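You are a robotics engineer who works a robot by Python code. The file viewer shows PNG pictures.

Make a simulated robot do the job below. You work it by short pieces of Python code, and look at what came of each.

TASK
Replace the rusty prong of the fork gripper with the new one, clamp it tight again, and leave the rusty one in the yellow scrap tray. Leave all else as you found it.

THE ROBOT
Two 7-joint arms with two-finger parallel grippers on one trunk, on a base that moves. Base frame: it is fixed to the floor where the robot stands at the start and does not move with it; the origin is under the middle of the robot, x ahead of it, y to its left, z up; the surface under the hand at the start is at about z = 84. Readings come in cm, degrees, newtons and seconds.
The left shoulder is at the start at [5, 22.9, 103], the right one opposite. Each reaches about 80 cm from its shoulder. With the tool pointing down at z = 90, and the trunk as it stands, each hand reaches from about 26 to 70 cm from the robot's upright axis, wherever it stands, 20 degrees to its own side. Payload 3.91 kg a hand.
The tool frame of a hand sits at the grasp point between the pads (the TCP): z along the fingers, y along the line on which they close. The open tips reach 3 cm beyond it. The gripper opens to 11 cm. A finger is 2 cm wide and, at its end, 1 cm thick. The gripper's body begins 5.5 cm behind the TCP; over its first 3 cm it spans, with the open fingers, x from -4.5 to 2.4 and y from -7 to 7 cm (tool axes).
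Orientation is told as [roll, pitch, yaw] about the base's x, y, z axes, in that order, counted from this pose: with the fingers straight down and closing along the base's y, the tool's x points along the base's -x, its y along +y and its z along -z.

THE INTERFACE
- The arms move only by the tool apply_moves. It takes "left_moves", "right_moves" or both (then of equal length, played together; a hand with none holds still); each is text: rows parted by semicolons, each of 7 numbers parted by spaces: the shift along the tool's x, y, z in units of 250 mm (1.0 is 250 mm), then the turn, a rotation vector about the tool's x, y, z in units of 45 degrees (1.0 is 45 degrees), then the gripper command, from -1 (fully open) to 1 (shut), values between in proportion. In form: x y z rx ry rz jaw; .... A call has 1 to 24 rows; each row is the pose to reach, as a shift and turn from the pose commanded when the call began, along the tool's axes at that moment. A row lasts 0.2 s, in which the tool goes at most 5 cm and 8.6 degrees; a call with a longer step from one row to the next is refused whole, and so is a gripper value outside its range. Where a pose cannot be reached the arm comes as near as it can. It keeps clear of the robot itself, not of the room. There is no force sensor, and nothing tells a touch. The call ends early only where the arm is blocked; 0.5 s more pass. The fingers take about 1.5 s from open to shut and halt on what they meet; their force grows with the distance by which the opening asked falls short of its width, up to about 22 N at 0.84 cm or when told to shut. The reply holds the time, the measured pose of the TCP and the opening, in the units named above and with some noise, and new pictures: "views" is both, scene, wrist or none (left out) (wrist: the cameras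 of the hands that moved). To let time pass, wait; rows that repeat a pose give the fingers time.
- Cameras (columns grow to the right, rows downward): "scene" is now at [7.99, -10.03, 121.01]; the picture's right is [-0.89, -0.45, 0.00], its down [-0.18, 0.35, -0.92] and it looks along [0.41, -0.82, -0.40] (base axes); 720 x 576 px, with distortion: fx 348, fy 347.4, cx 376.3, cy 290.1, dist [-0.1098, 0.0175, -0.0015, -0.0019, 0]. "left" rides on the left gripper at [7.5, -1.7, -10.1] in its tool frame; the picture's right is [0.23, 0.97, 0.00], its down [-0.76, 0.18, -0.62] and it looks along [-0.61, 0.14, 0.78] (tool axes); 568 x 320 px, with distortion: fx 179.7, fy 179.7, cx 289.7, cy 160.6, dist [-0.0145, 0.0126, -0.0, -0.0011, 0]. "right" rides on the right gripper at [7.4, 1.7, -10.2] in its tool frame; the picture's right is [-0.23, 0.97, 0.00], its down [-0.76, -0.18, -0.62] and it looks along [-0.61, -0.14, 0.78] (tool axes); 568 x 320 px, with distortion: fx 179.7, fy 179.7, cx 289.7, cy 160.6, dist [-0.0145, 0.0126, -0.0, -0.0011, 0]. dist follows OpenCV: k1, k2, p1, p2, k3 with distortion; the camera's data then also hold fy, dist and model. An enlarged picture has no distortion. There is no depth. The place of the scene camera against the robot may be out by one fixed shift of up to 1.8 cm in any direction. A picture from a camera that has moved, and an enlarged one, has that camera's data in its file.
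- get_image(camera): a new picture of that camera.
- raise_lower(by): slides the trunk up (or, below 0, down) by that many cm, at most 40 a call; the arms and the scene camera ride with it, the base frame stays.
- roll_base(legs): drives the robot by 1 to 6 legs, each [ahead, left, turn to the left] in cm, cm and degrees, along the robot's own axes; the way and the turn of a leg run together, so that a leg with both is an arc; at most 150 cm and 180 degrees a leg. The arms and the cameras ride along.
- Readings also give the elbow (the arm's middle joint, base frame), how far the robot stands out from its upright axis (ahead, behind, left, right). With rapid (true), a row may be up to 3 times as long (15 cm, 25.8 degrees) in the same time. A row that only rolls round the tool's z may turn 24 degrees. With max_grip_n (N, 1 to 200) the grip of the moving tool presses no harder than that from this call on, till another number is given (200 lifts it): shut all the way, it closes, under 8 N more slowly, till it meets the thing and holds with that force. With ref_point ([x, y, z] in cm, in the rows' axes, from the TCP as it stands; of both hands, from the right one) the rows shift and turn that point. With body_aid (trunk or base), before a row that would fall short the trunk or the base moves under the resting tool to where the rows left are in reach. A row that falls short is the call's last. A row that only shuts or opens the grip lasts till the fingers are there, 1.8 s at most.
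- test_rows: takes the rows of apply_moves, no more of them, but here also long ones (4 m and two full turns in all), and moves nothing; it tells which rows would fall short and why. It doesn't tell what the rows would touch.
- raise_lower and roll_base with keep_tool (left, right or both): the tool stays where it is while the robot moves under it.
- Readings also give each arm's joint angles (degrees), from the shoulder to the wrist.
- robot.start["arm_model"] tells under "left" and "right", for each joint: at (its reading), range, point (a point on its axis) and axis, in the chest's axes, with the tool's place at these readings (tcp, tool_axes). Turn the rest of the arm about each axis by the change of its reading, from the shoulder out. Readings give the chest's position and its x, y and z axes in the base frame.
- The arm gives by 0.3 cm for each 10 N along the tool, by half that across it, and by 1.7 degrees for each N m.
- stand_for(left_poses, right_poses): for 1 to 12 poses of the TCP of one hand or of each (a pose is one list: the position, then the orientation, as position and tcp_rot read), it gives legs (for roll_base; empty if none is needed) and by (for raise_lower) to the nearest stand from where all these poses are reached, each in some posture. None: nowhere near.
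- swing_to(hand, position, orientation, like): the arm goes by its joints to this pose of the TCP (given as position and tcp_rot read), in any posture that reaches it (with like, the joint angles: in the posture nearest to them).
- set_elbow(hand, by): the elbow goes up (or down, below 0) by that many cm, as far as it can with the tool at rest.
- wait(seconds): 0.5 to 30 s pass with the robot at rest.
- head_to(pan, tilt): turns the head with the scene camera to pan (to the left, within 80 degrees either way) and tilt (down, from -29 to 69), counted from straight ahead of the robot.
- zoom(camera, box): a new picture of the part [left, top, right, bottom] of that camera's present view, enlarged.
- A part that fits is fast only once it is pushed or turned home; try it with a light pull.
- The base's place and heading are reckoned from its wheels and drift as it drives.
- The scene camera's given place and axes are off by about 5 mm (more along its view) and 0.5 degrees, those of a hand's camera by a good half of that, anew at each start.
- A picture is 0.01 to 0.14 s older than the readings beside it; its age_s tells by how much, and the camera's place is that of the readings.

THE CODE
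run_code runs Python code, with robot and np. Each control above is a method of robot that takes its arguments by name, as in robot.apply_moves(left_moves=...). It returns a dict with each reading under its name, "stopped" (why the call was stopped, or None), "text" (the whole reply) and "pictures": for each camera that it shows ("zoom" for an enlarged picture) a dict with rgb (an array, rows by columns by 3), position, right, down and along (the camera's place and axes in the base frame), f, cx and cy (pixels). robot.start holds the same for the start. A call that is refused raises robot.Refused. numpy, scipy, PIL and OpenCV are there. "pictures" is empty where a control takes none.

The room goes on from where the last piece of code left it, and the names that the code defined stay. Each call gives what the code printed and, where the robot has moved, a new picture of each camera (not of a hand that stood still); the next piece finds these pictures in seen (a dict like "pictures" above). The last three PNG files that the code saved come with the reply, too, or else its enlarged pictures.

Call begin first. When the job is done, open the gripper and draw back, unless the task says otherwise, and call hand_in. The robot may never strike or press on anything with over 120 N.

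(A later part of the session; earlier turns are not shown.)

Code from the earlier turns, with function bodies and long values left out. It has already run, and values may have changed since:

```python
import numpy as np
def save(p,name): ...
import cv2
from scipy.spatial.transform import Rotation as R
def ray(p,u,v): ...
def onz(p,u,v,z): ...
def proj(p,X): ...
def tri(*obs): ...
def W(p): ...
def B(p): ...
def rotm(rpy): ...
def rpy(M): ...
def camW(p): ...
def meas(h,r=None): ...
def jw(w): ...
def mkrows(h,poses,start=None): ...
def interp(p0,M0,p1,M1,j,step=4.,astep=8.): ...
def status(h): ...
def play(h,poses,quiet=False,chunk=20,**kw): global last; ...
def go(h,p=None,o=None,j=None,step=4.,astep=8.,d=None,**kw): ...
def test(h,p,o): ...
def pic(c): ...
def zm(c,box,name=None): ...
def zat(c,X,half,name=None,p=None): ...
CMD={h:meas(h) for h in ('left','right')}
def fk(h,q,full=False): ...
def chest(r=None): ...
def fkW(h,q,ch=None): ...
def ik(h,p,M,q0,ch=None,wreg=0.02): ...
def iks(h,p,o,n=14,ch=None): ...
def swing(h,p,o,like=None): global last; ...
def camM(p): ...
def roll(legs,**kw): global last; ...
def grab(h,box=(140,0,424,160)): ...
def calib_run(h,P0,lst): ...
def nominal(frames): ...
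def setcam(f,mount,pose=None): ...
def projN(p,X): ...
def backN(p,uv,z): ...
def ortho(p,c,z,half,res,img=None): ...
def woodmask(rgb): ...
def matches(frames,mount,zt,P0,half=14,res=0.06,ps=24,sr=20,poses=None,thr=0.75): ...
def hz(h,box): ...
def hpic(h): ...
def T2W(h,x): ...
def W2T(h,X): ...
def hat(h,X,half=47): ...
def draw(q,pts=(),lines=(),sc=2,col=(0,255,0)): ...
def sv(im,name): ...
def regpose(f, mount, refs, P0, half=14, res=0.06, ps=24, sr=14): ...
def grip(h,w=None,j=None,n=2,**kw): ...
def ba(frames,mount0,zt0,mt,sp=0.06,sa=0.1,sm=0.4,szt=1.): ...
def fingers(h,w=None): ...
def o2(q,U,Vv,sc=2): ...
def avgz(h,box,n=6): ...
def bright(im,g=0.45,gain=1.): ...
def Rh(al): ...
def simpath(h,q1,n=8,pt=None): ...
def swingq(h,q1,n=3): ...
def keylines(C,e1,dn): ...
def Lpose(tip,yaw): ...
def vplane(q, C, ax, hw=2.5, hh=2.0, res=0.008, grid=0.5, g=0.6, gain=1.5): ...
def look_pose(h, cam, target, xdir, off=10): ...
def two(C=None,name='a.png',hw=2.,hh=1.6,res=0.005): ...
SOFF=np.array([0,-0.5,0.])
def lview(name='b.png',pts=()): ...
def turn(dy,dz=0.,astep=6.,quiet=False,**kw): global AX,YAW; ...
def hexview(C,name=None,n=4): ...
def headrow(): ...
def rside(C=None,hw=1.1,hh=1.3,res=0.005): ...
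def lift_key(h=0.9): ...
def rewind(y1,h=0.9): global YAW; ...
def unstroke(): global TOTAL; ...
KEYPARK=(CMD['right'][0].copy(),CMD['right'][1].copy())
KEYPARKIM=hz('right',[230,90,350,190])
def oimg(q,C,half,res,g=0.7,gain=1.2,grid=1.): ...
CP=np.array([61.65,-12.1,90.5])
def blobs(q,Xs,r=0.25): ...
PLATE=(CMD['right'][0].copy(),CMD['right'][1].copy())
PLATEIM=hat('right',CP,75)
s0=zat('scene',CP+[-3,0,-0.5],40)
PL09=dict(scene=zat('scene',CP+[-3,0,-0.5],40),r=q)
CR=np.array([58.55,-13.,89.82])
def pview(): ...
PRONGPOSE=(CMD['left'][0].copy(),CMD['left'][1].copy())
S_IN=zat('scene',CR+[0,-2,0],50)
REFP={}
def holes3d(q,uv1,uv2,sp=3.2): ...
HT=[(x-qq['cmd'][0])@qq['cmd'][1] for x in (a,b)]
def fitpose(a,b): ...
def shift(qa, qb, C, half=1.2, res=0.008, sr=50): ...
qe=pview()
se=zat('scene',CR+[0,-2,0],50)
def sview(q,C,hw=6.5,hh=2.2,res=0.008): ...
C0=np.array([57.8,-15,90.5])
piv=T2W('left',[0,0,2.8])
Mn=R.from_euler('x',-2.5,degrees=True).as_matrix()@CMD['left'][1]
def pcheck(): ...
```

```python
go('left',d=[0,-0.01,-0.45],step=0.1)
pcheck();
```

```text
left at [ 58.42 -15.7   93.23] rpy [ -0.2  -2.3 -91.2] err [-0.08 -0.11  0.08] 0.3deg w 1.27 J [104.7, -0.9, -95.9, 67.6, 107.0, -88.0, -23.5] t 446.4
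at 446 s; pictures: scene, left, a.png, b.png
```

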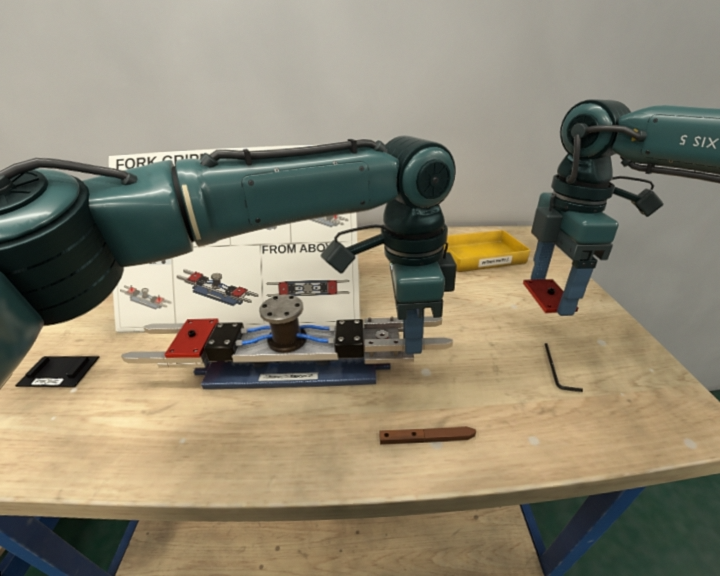

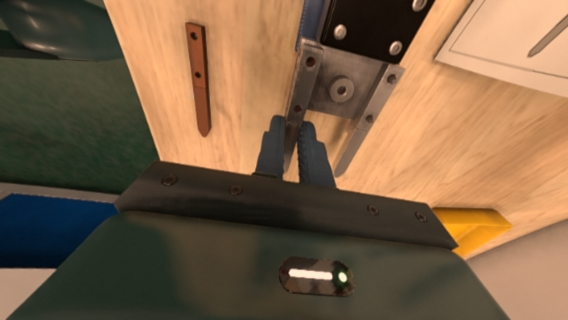

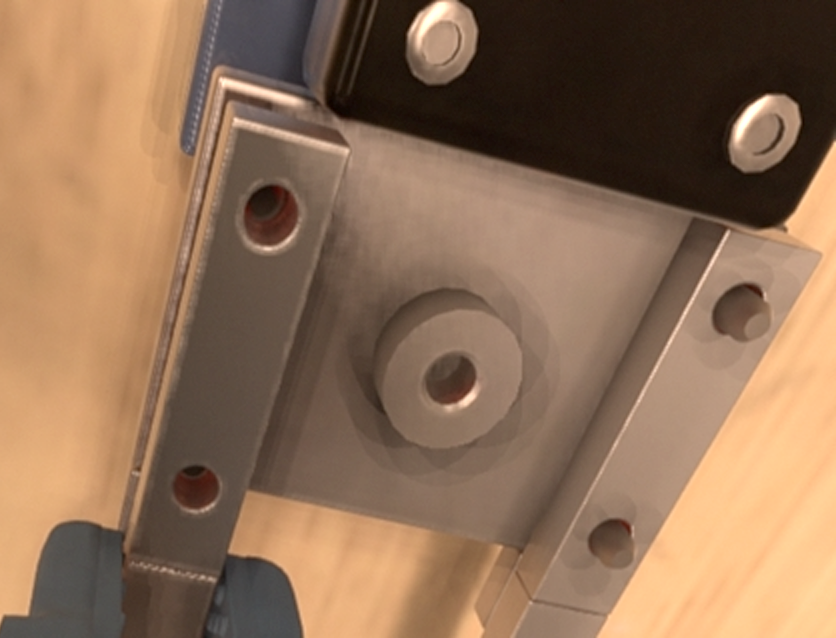

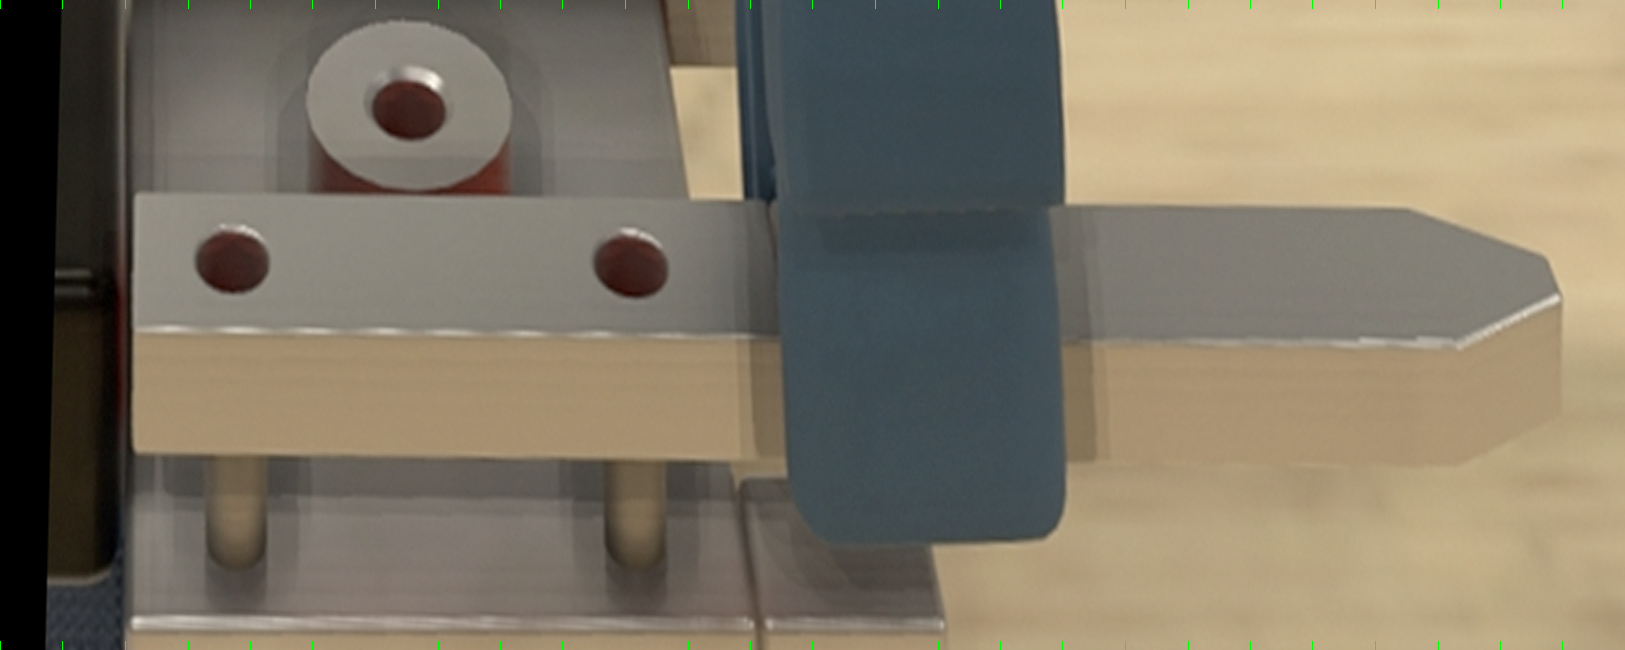

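```python
go('left',d=[0,-0.01,-0.65],step=0.12)
go('left',d=[0,0,-0.63],step=0.12)
pcheck();
```

```text
left at [ 58.45 -15.56  92.7 ] rpy [ -0.2  -2.3 -91.2] err [-0.05  0.03  0.2 ] 0.3deg w 1.27 J [104.1, -1.1, -96.2, 67.7, 106.5, -87.5, -23.4] t 448.0
left at [ 58.35 -15.6   92.15] rpy [ -0.1  -2.2 -91.1] err [-0.15  0.    0.28] 0.4deg w 1.27 J [103.6, -1.1, -96.4, 67.7, 106.1, -87.1, -23.3] t 449.4
at 449 s; pictures: scene, left, a.png, b.png
```

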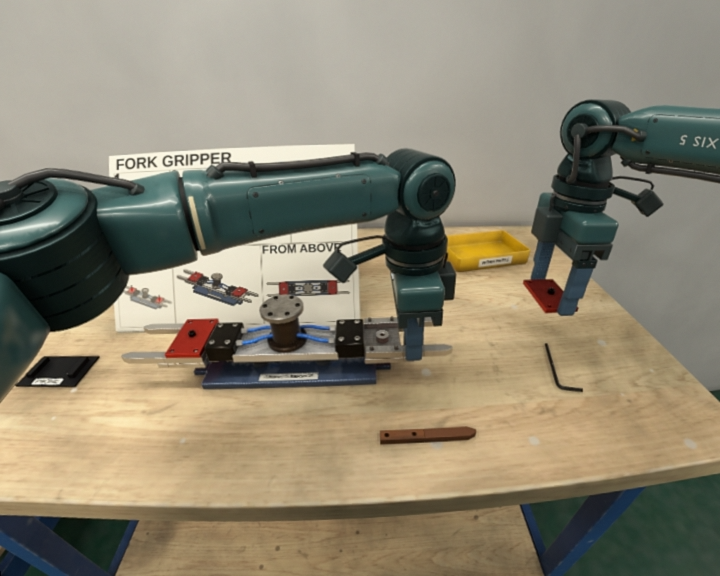

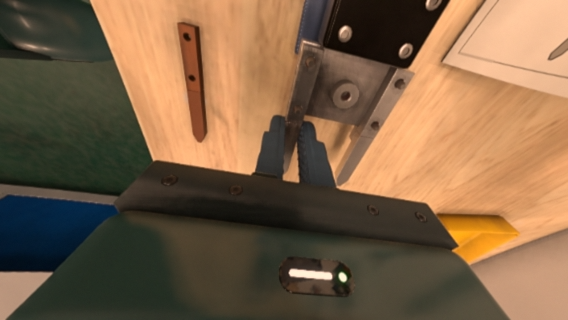

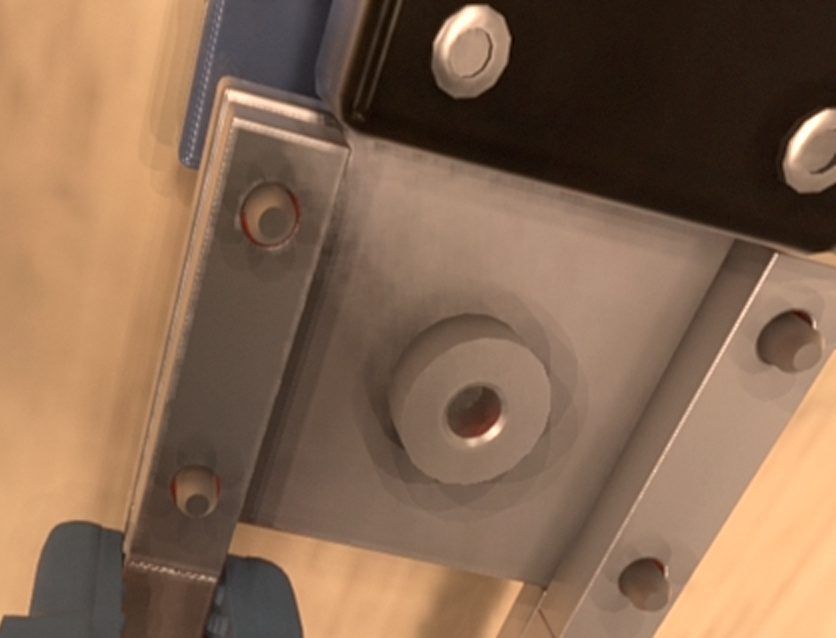

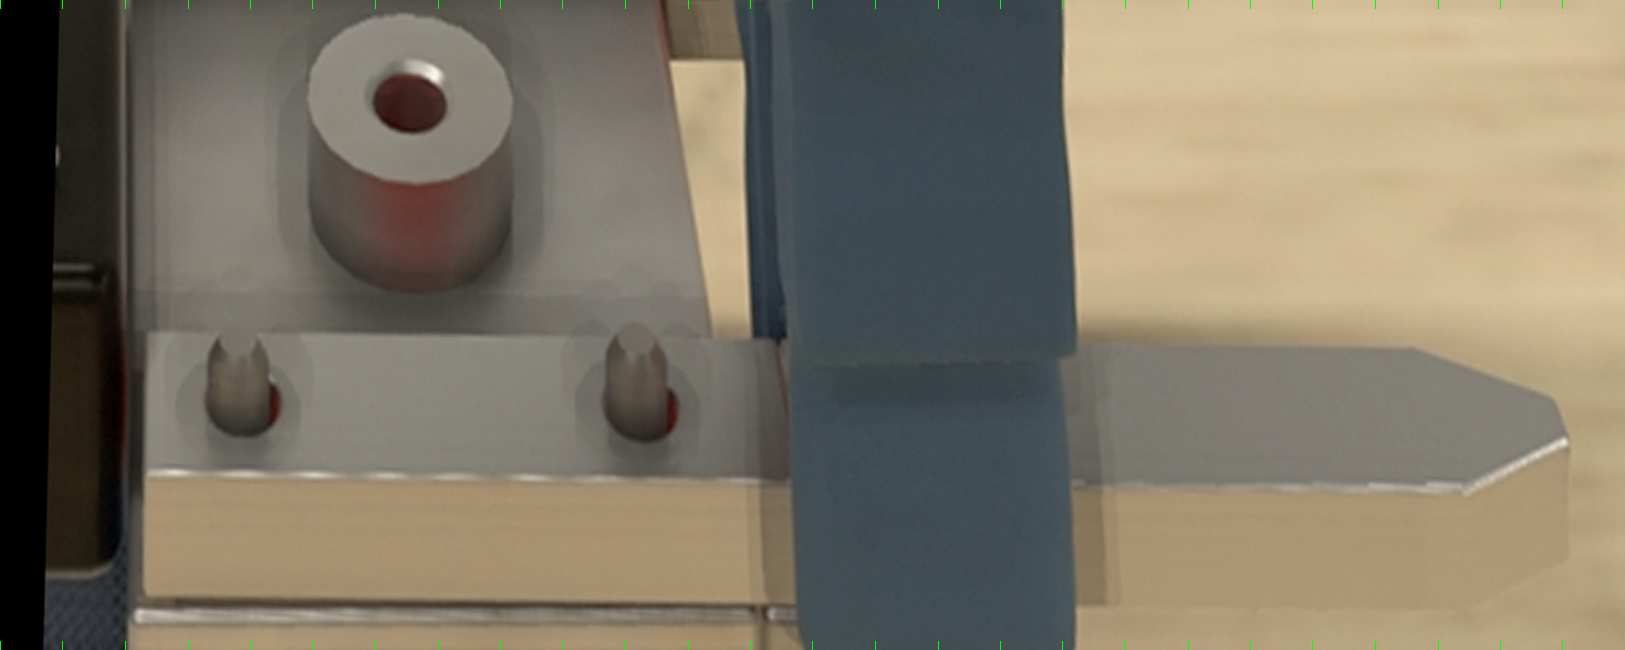

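```python
go('left',d=[0,0,0.08],quiet=True)
grip('left',1.7,n=3,quiet=True); grip('left',2.6,n=2,quiet=True)
go('left',d=[0,0,2],step=0.6,quiet=True)
go('left',[56,-14,101],[0,0,-91],step=2.5,quiet=True)
go('left',[52,14,104],step=4)
se=zat('scene',CR+[0,-2,0],50)
sv(np.vstack([sview(S_IN,C0+[0,0,-1],hh=2.),sview(se,C0+[0,0,-1],hh=2.)]),'b.png'); save(se,'a.png')
```

```text
left at [ 51.88  13.85 103.93] rpy [  0.1  -0.4 -91.4] err [-0.12 -0.15 -0.07] 0.6deg w 2.57 J [118.0, 49.1, -90.4, 102.4, 113.1, -105.6, -34.9] t 456.2
at 456 s; pictures: scene, left, b.png, a.png
```

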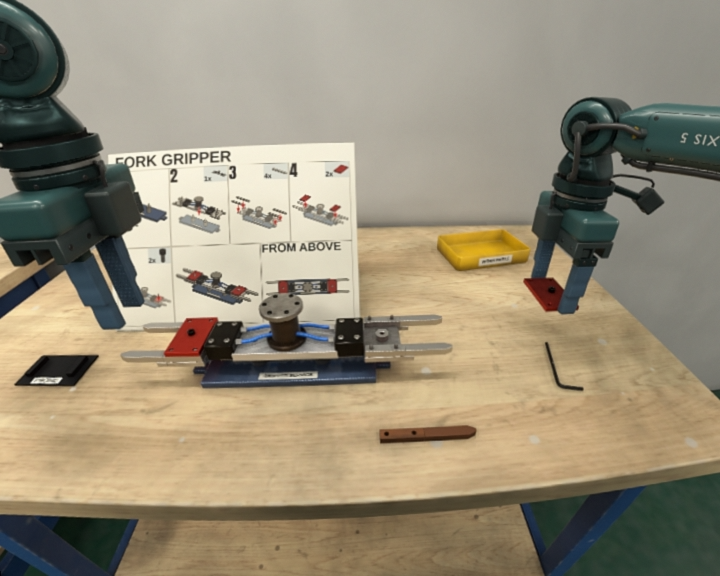

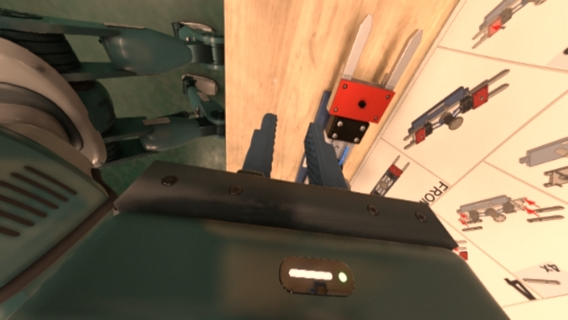

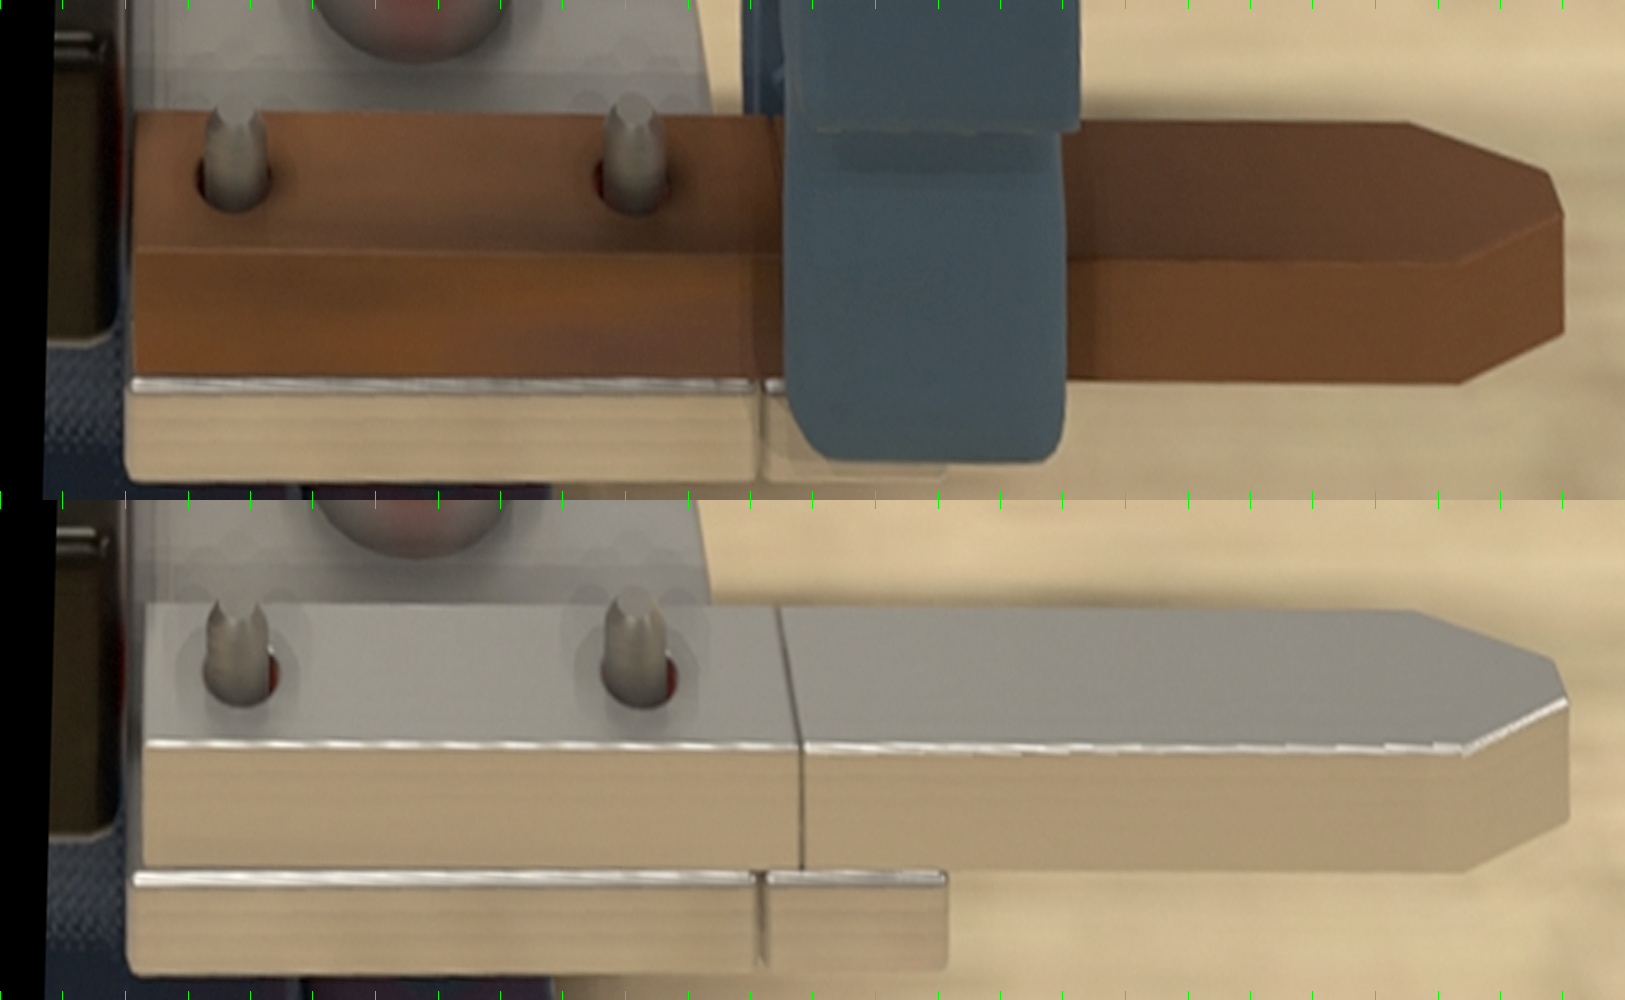

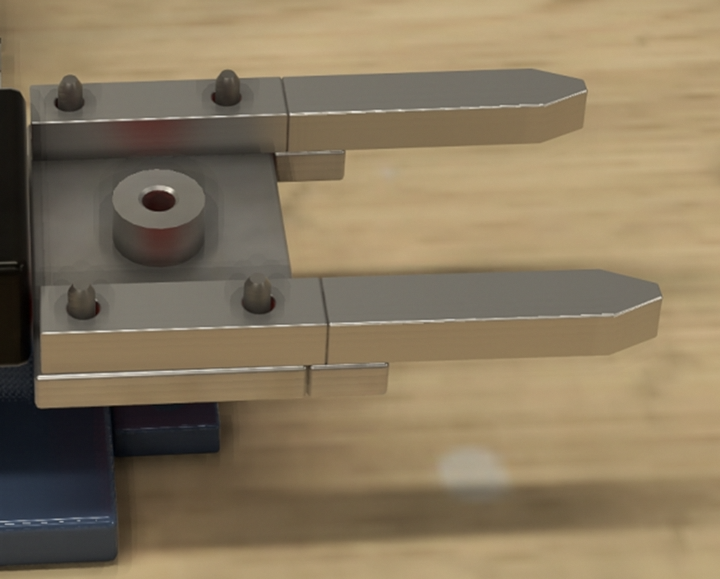

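```python
go('right',PLATE[0]+[0,0,5],PLATE[1],step=2.5,quiet=True)
go('right',PLATE[0]+[0,0,2],step=0.7,quiet=True)
go('right',PLATE[0]+[0,0,0.9],step=0.2)
def plcheck(ref=PL09):
    q=hat('right',CP+[0,0,0.9],75); se=zat('scene',CP+[-3,0,-0.5],40)
    for C in ([59.9,-8.7,90.3],[63.4,-8.7,90.3]): print(shift(ref['r'],q,np.array(C),half=0.5))
    Cc=np.array([57.8,-12.2,90.4])
    sv(np.hstack([sview(ref['scene'],Cc,3,2.4),sview(se,Cc,3,2.4)]),'b.png'); sv(np.vstack([draw(ref['r']),draw(q)]),'a.png'); return q,se
plcheck();
```

```text
right at [ 61.5  -12.14  93.91] rpy [ 0.   0.  89.1] err [-0.05  0.03  0.06] 0.1deg w 7.57 J [118.4, 10.9, -117.5, 75.2, -57.0, 78.7, 145.1] t 461.7
(array([-0.02,  0.03]), 0.95)
(array([-0.04,  0.05]), 0.93)
at 462 s; pictures: scene, right, b.png, a.png
```

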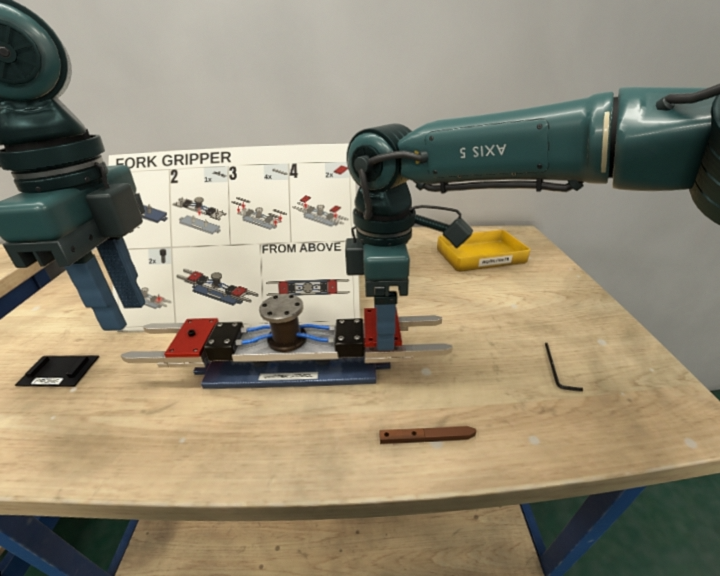

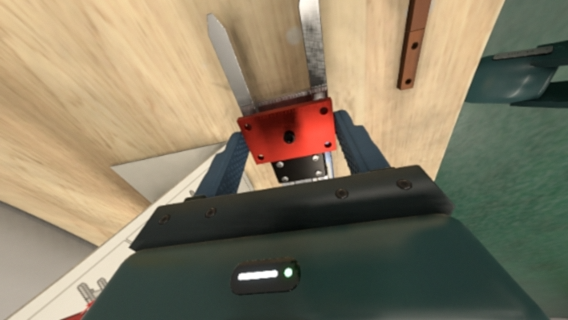

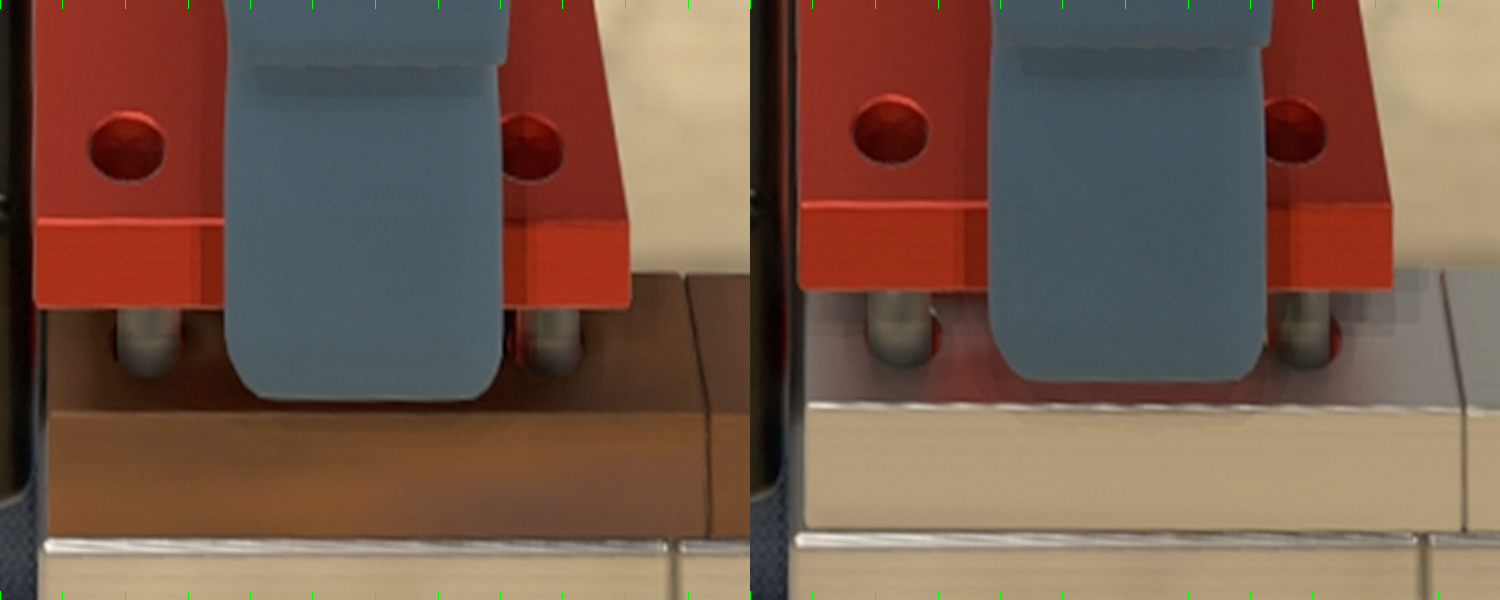

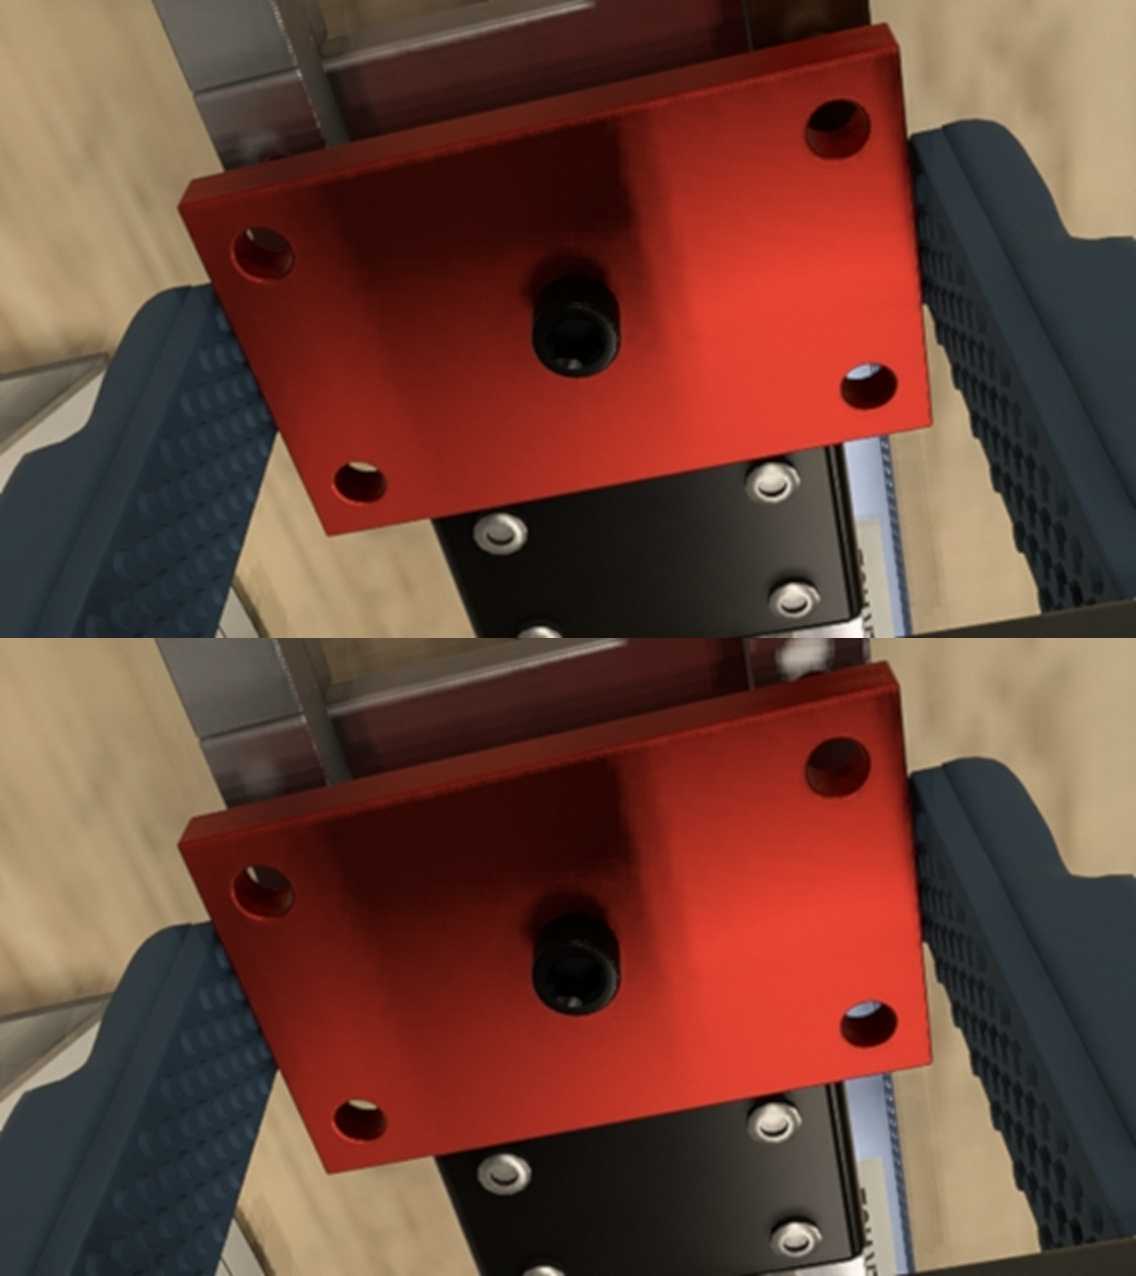

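```python
def shift2(qa,qb,C,half=0.5,res=0.008,sr=50):
    A=cv2.cvtColor(ortho(qa,C,C[2],half,res)[0],cv2.COLOR_RGB2GRAY).astype(np.float32)
    Bm=cv2.cvtColor(ortho(qb,C,C[2],half+sr*res,res)[0],cv2.COLOR_RGB2GRAY).astype(np.float32)
    hp=lambda x:cv2.GaussianBlur(x,(0,0),1.5)-cv2.GaussianBlur(x,(0,0),10)
    c=cv2.matchTemplate(hp(Bm),hp(A),cv2.TM_CCOEFF_NORMED); y,x=np.unravel_index(c.argmax(),c.shape)
    return np.array([-(y-(c.shape[0]-1)/2)*res,-(x-(c.shape[1]-1)/2)*res]),round(float(c.max()),2)
def ploff():
    q=hat('right',CP+[0,0,CMD['right'][0][2]-PLATE[0][2]],75); o=[]
    for C in ([59.85,-8.7,90.4],[63.45,-8.7,90.4]):
        d,c=shift2(PLATEIM,q,np.array(C)); o.append(d-(CMD['right'][0]-PLATE[0])[:2]); print('move by',o[-1],c)
    return np.mean(o,0)
o=ploff()
go('right',d=[float(np.clip(o[0],-.1,.1)),-0.08,-0.3],step=0.1)
ploff(); plcheck();
```

```text
move by [ 0.02 -0.07] 0.94
move by [ 0.01 -0.06] 0.94
right at [ 61.72 -12.17  93.61] rpy [ 0.   0.  89.1] err [0.16 0.08 0.06] 0.1deg w 7.57 J [118.1, 10.9, -117.6, 75.3, -57.1, 78.4, 145.2] t 462.7
move by [ 0.03 -0.08] 0.97
move by [ 0.02 -0.06] 0.96
(array([-0.06, -0.1 ]), 0.94)
(array([-0.06, -0.1 ]), 0.92)
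at 463 s; pictures: scene, right, b.png, a.png
```

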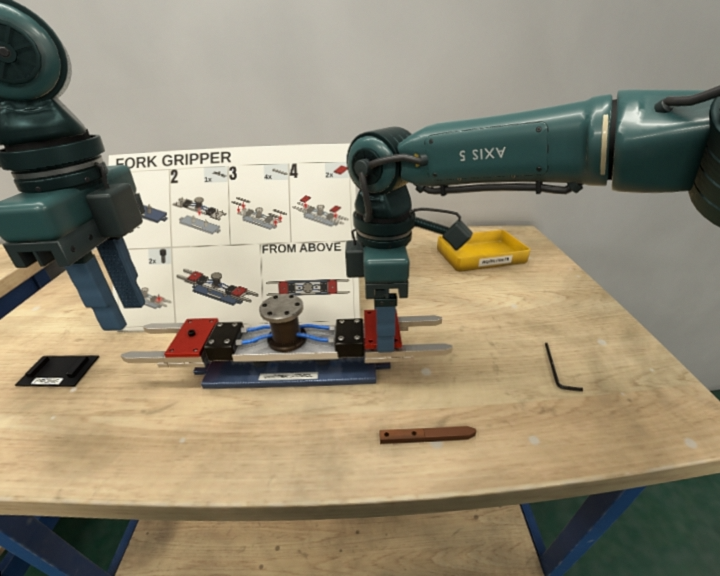

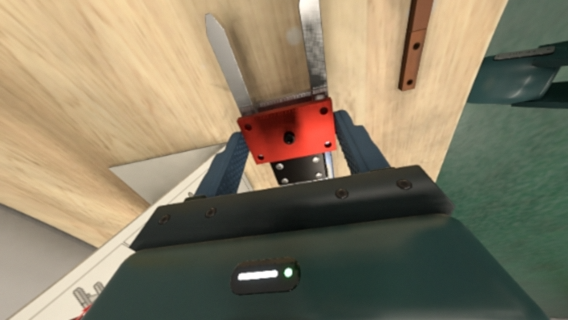

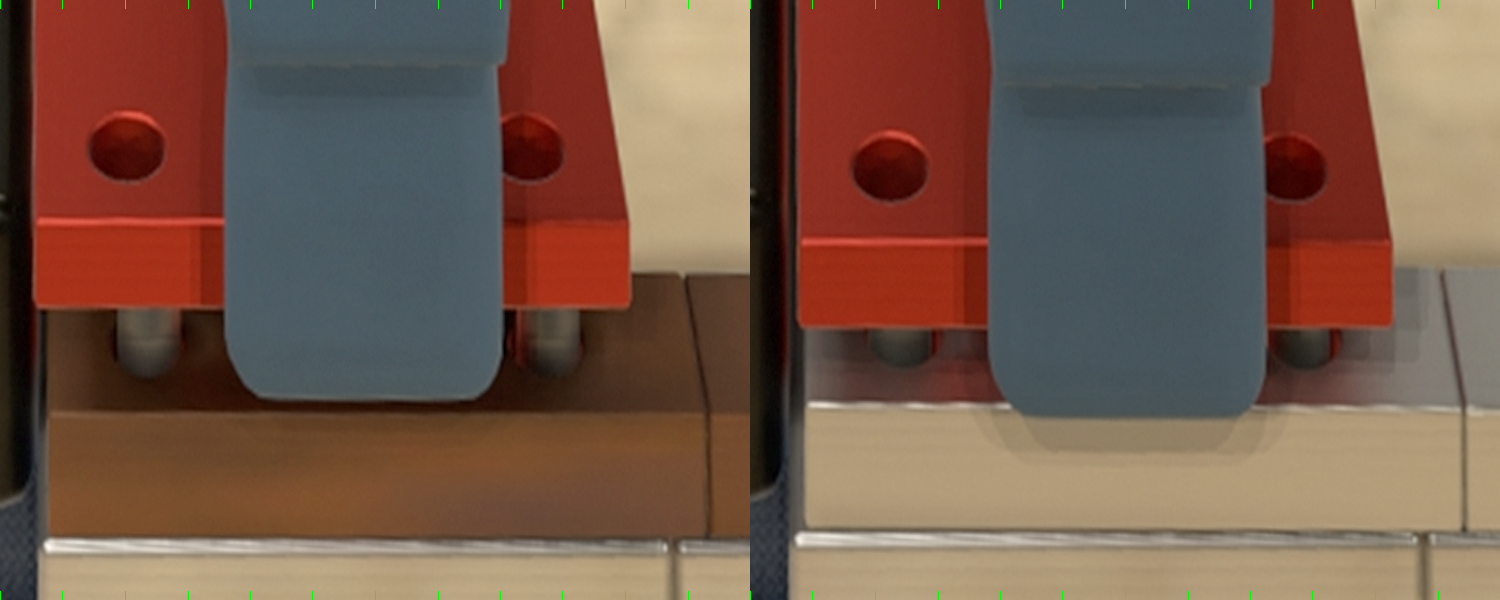

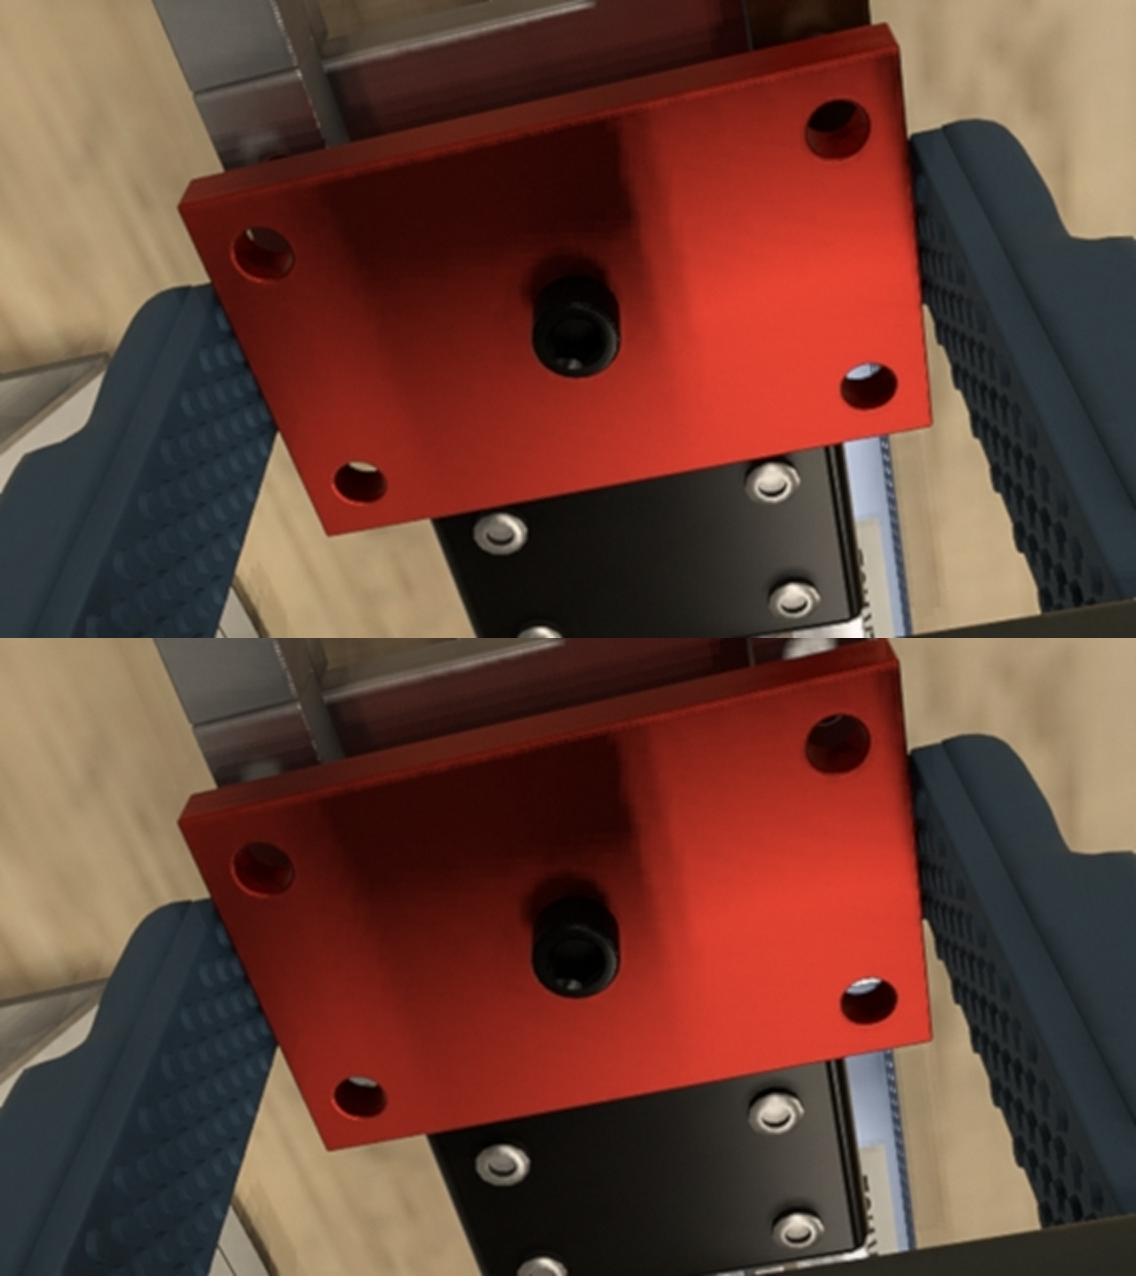

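```python
go('right',d=[0.01,-0.06,-0.05],quiet=True); ploff()
go('right',d=[0,0,-0.3],step=0.08); o=ploff()
if meas('right')[0][2]-CMD['right'][0][2]<0.25:
    go('right',d=[0,float(np.clip(o[1],-.05,.05))*0.7,-0.33],step=0.08); ploff()
plcheck(dict(scene=s0,r=PLATEIM));
```

```text
move by [0.07 0.12] 0.99
move by [0.09 0.12] 0.98
right at [ 61.5  -12.27  93.17] rpy [ 0.   0.  89.1] err [-0.07  0.04 -0.03] 0.1deg w 7.57 J [117.9, 11.2, -117.8, 75.8, -57.4, 78.0, 145.3] t 464.3
move by [0.02 0.04] 0.99
move by [0.01 0.04] 0.99
right at [ 61.59 -12.23  92.94] rpy [ 0.   0.  89.1] err [0.02 0.06 0.07] 0.1deg w 7.57 J [117.7, 11.2, -117.9, 75.9, -57.5, 77.7, 145.4] t 465.5
move by [0.01 0.01] 0.99
move by [-0.01  0.01] 0.98
(array([-0.13,  0.4 ]), 0.36)
(array([0.01, 0.38]), 0.12)
at 466 s; pictures: scene, right, b.png, a.png
```

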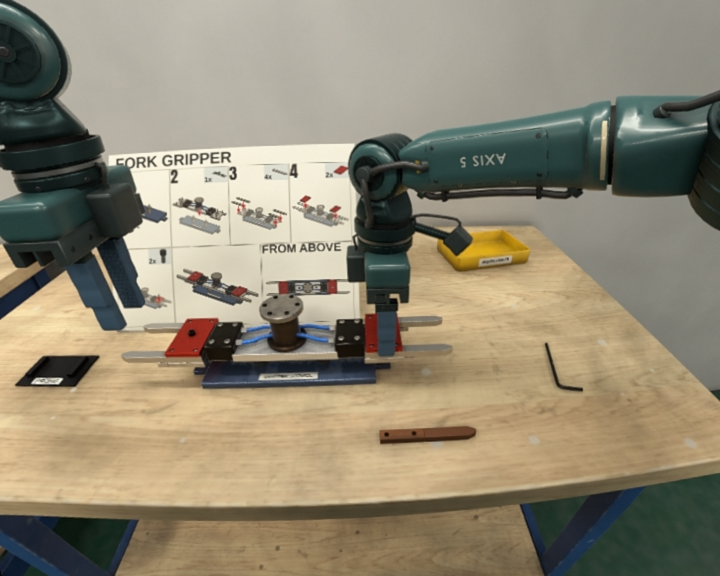

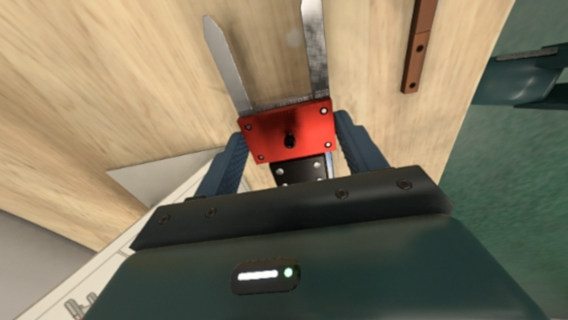

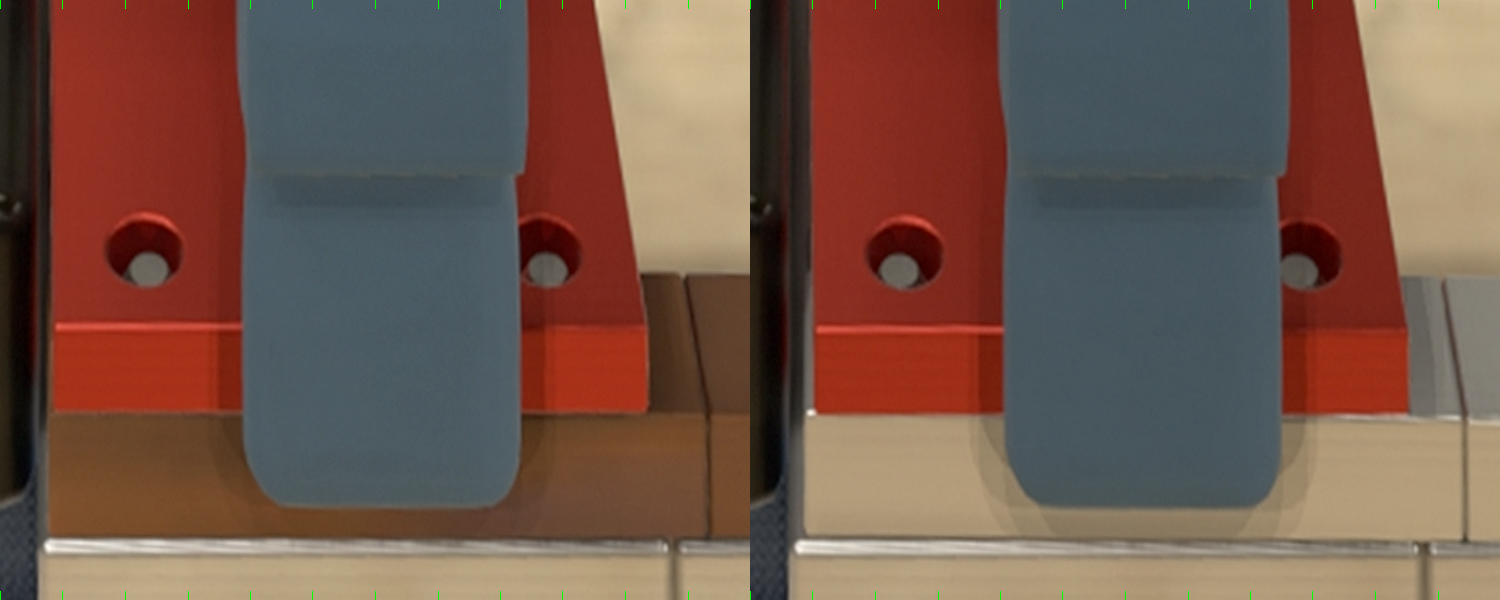

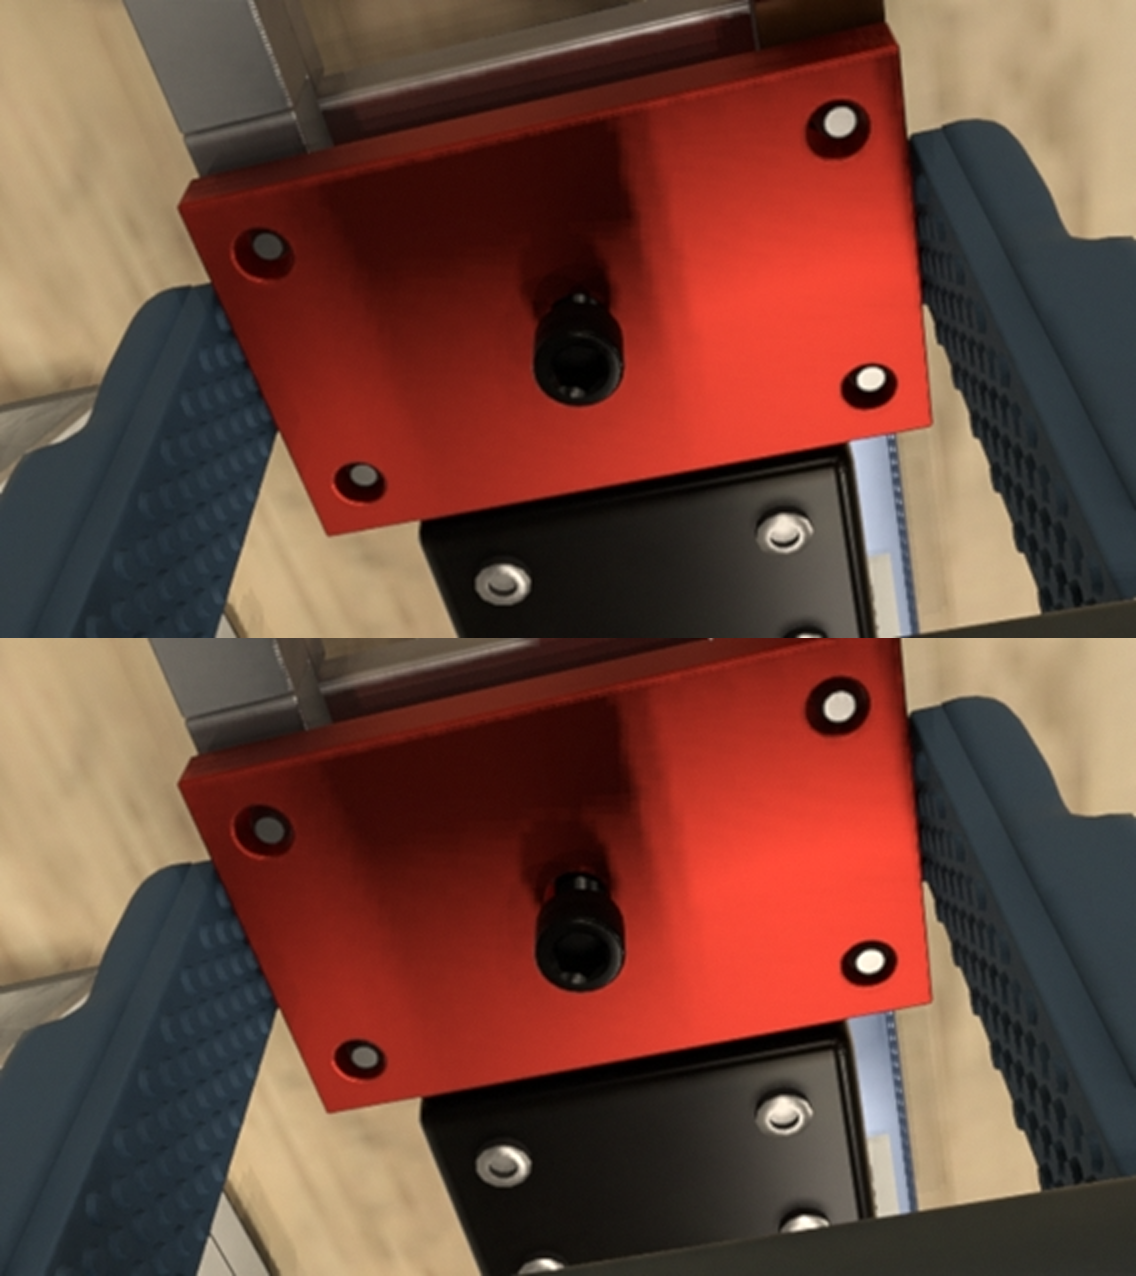

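```python
go('right',d=[-0.02,0.07,0.04],quiet=True)
grip('right',8.0,n=3,quiet=True); grip('right',9.0,n=2,quiet=True,max_grip_n=200)
go('right',d=[0,0,2.5],step=0.7,quiet=True)
q=hat('right',CP,75); sv(oimg(q,CP,4.5,0.01),'a.png')
go('right',[61.6,-14,99],step=2,quiet=True)
go('right',[62,-36,99],[0,0,165],j=jw(2.2),step=3,quiet=True)
go('right',KEYPARK[0]+[0,0,1.5],KEYPARK[1],step=2.5,quiet=True)
go('right',KEYPARK[0],step=0.3)
q=hz('right',[230,90,350,190]); sv(np.hstack([KEYPARKIM['rgb'],q['rgb']]),'b.png')
s=zat('scene',CP,30,'c.png')
```

```text
right at [ 62.1  -37.92  86.99] rpy [  0.1   0.  165. ] err [ 0.1   0.08 -0.06] 0.1deg w 2.27 J [109.9, 48.2, -116.0, 86.4, -76.0, 80.2, 49.2] t 476.2
at 476 s; pictures: scene, right, a.png, b.png, c.png
```

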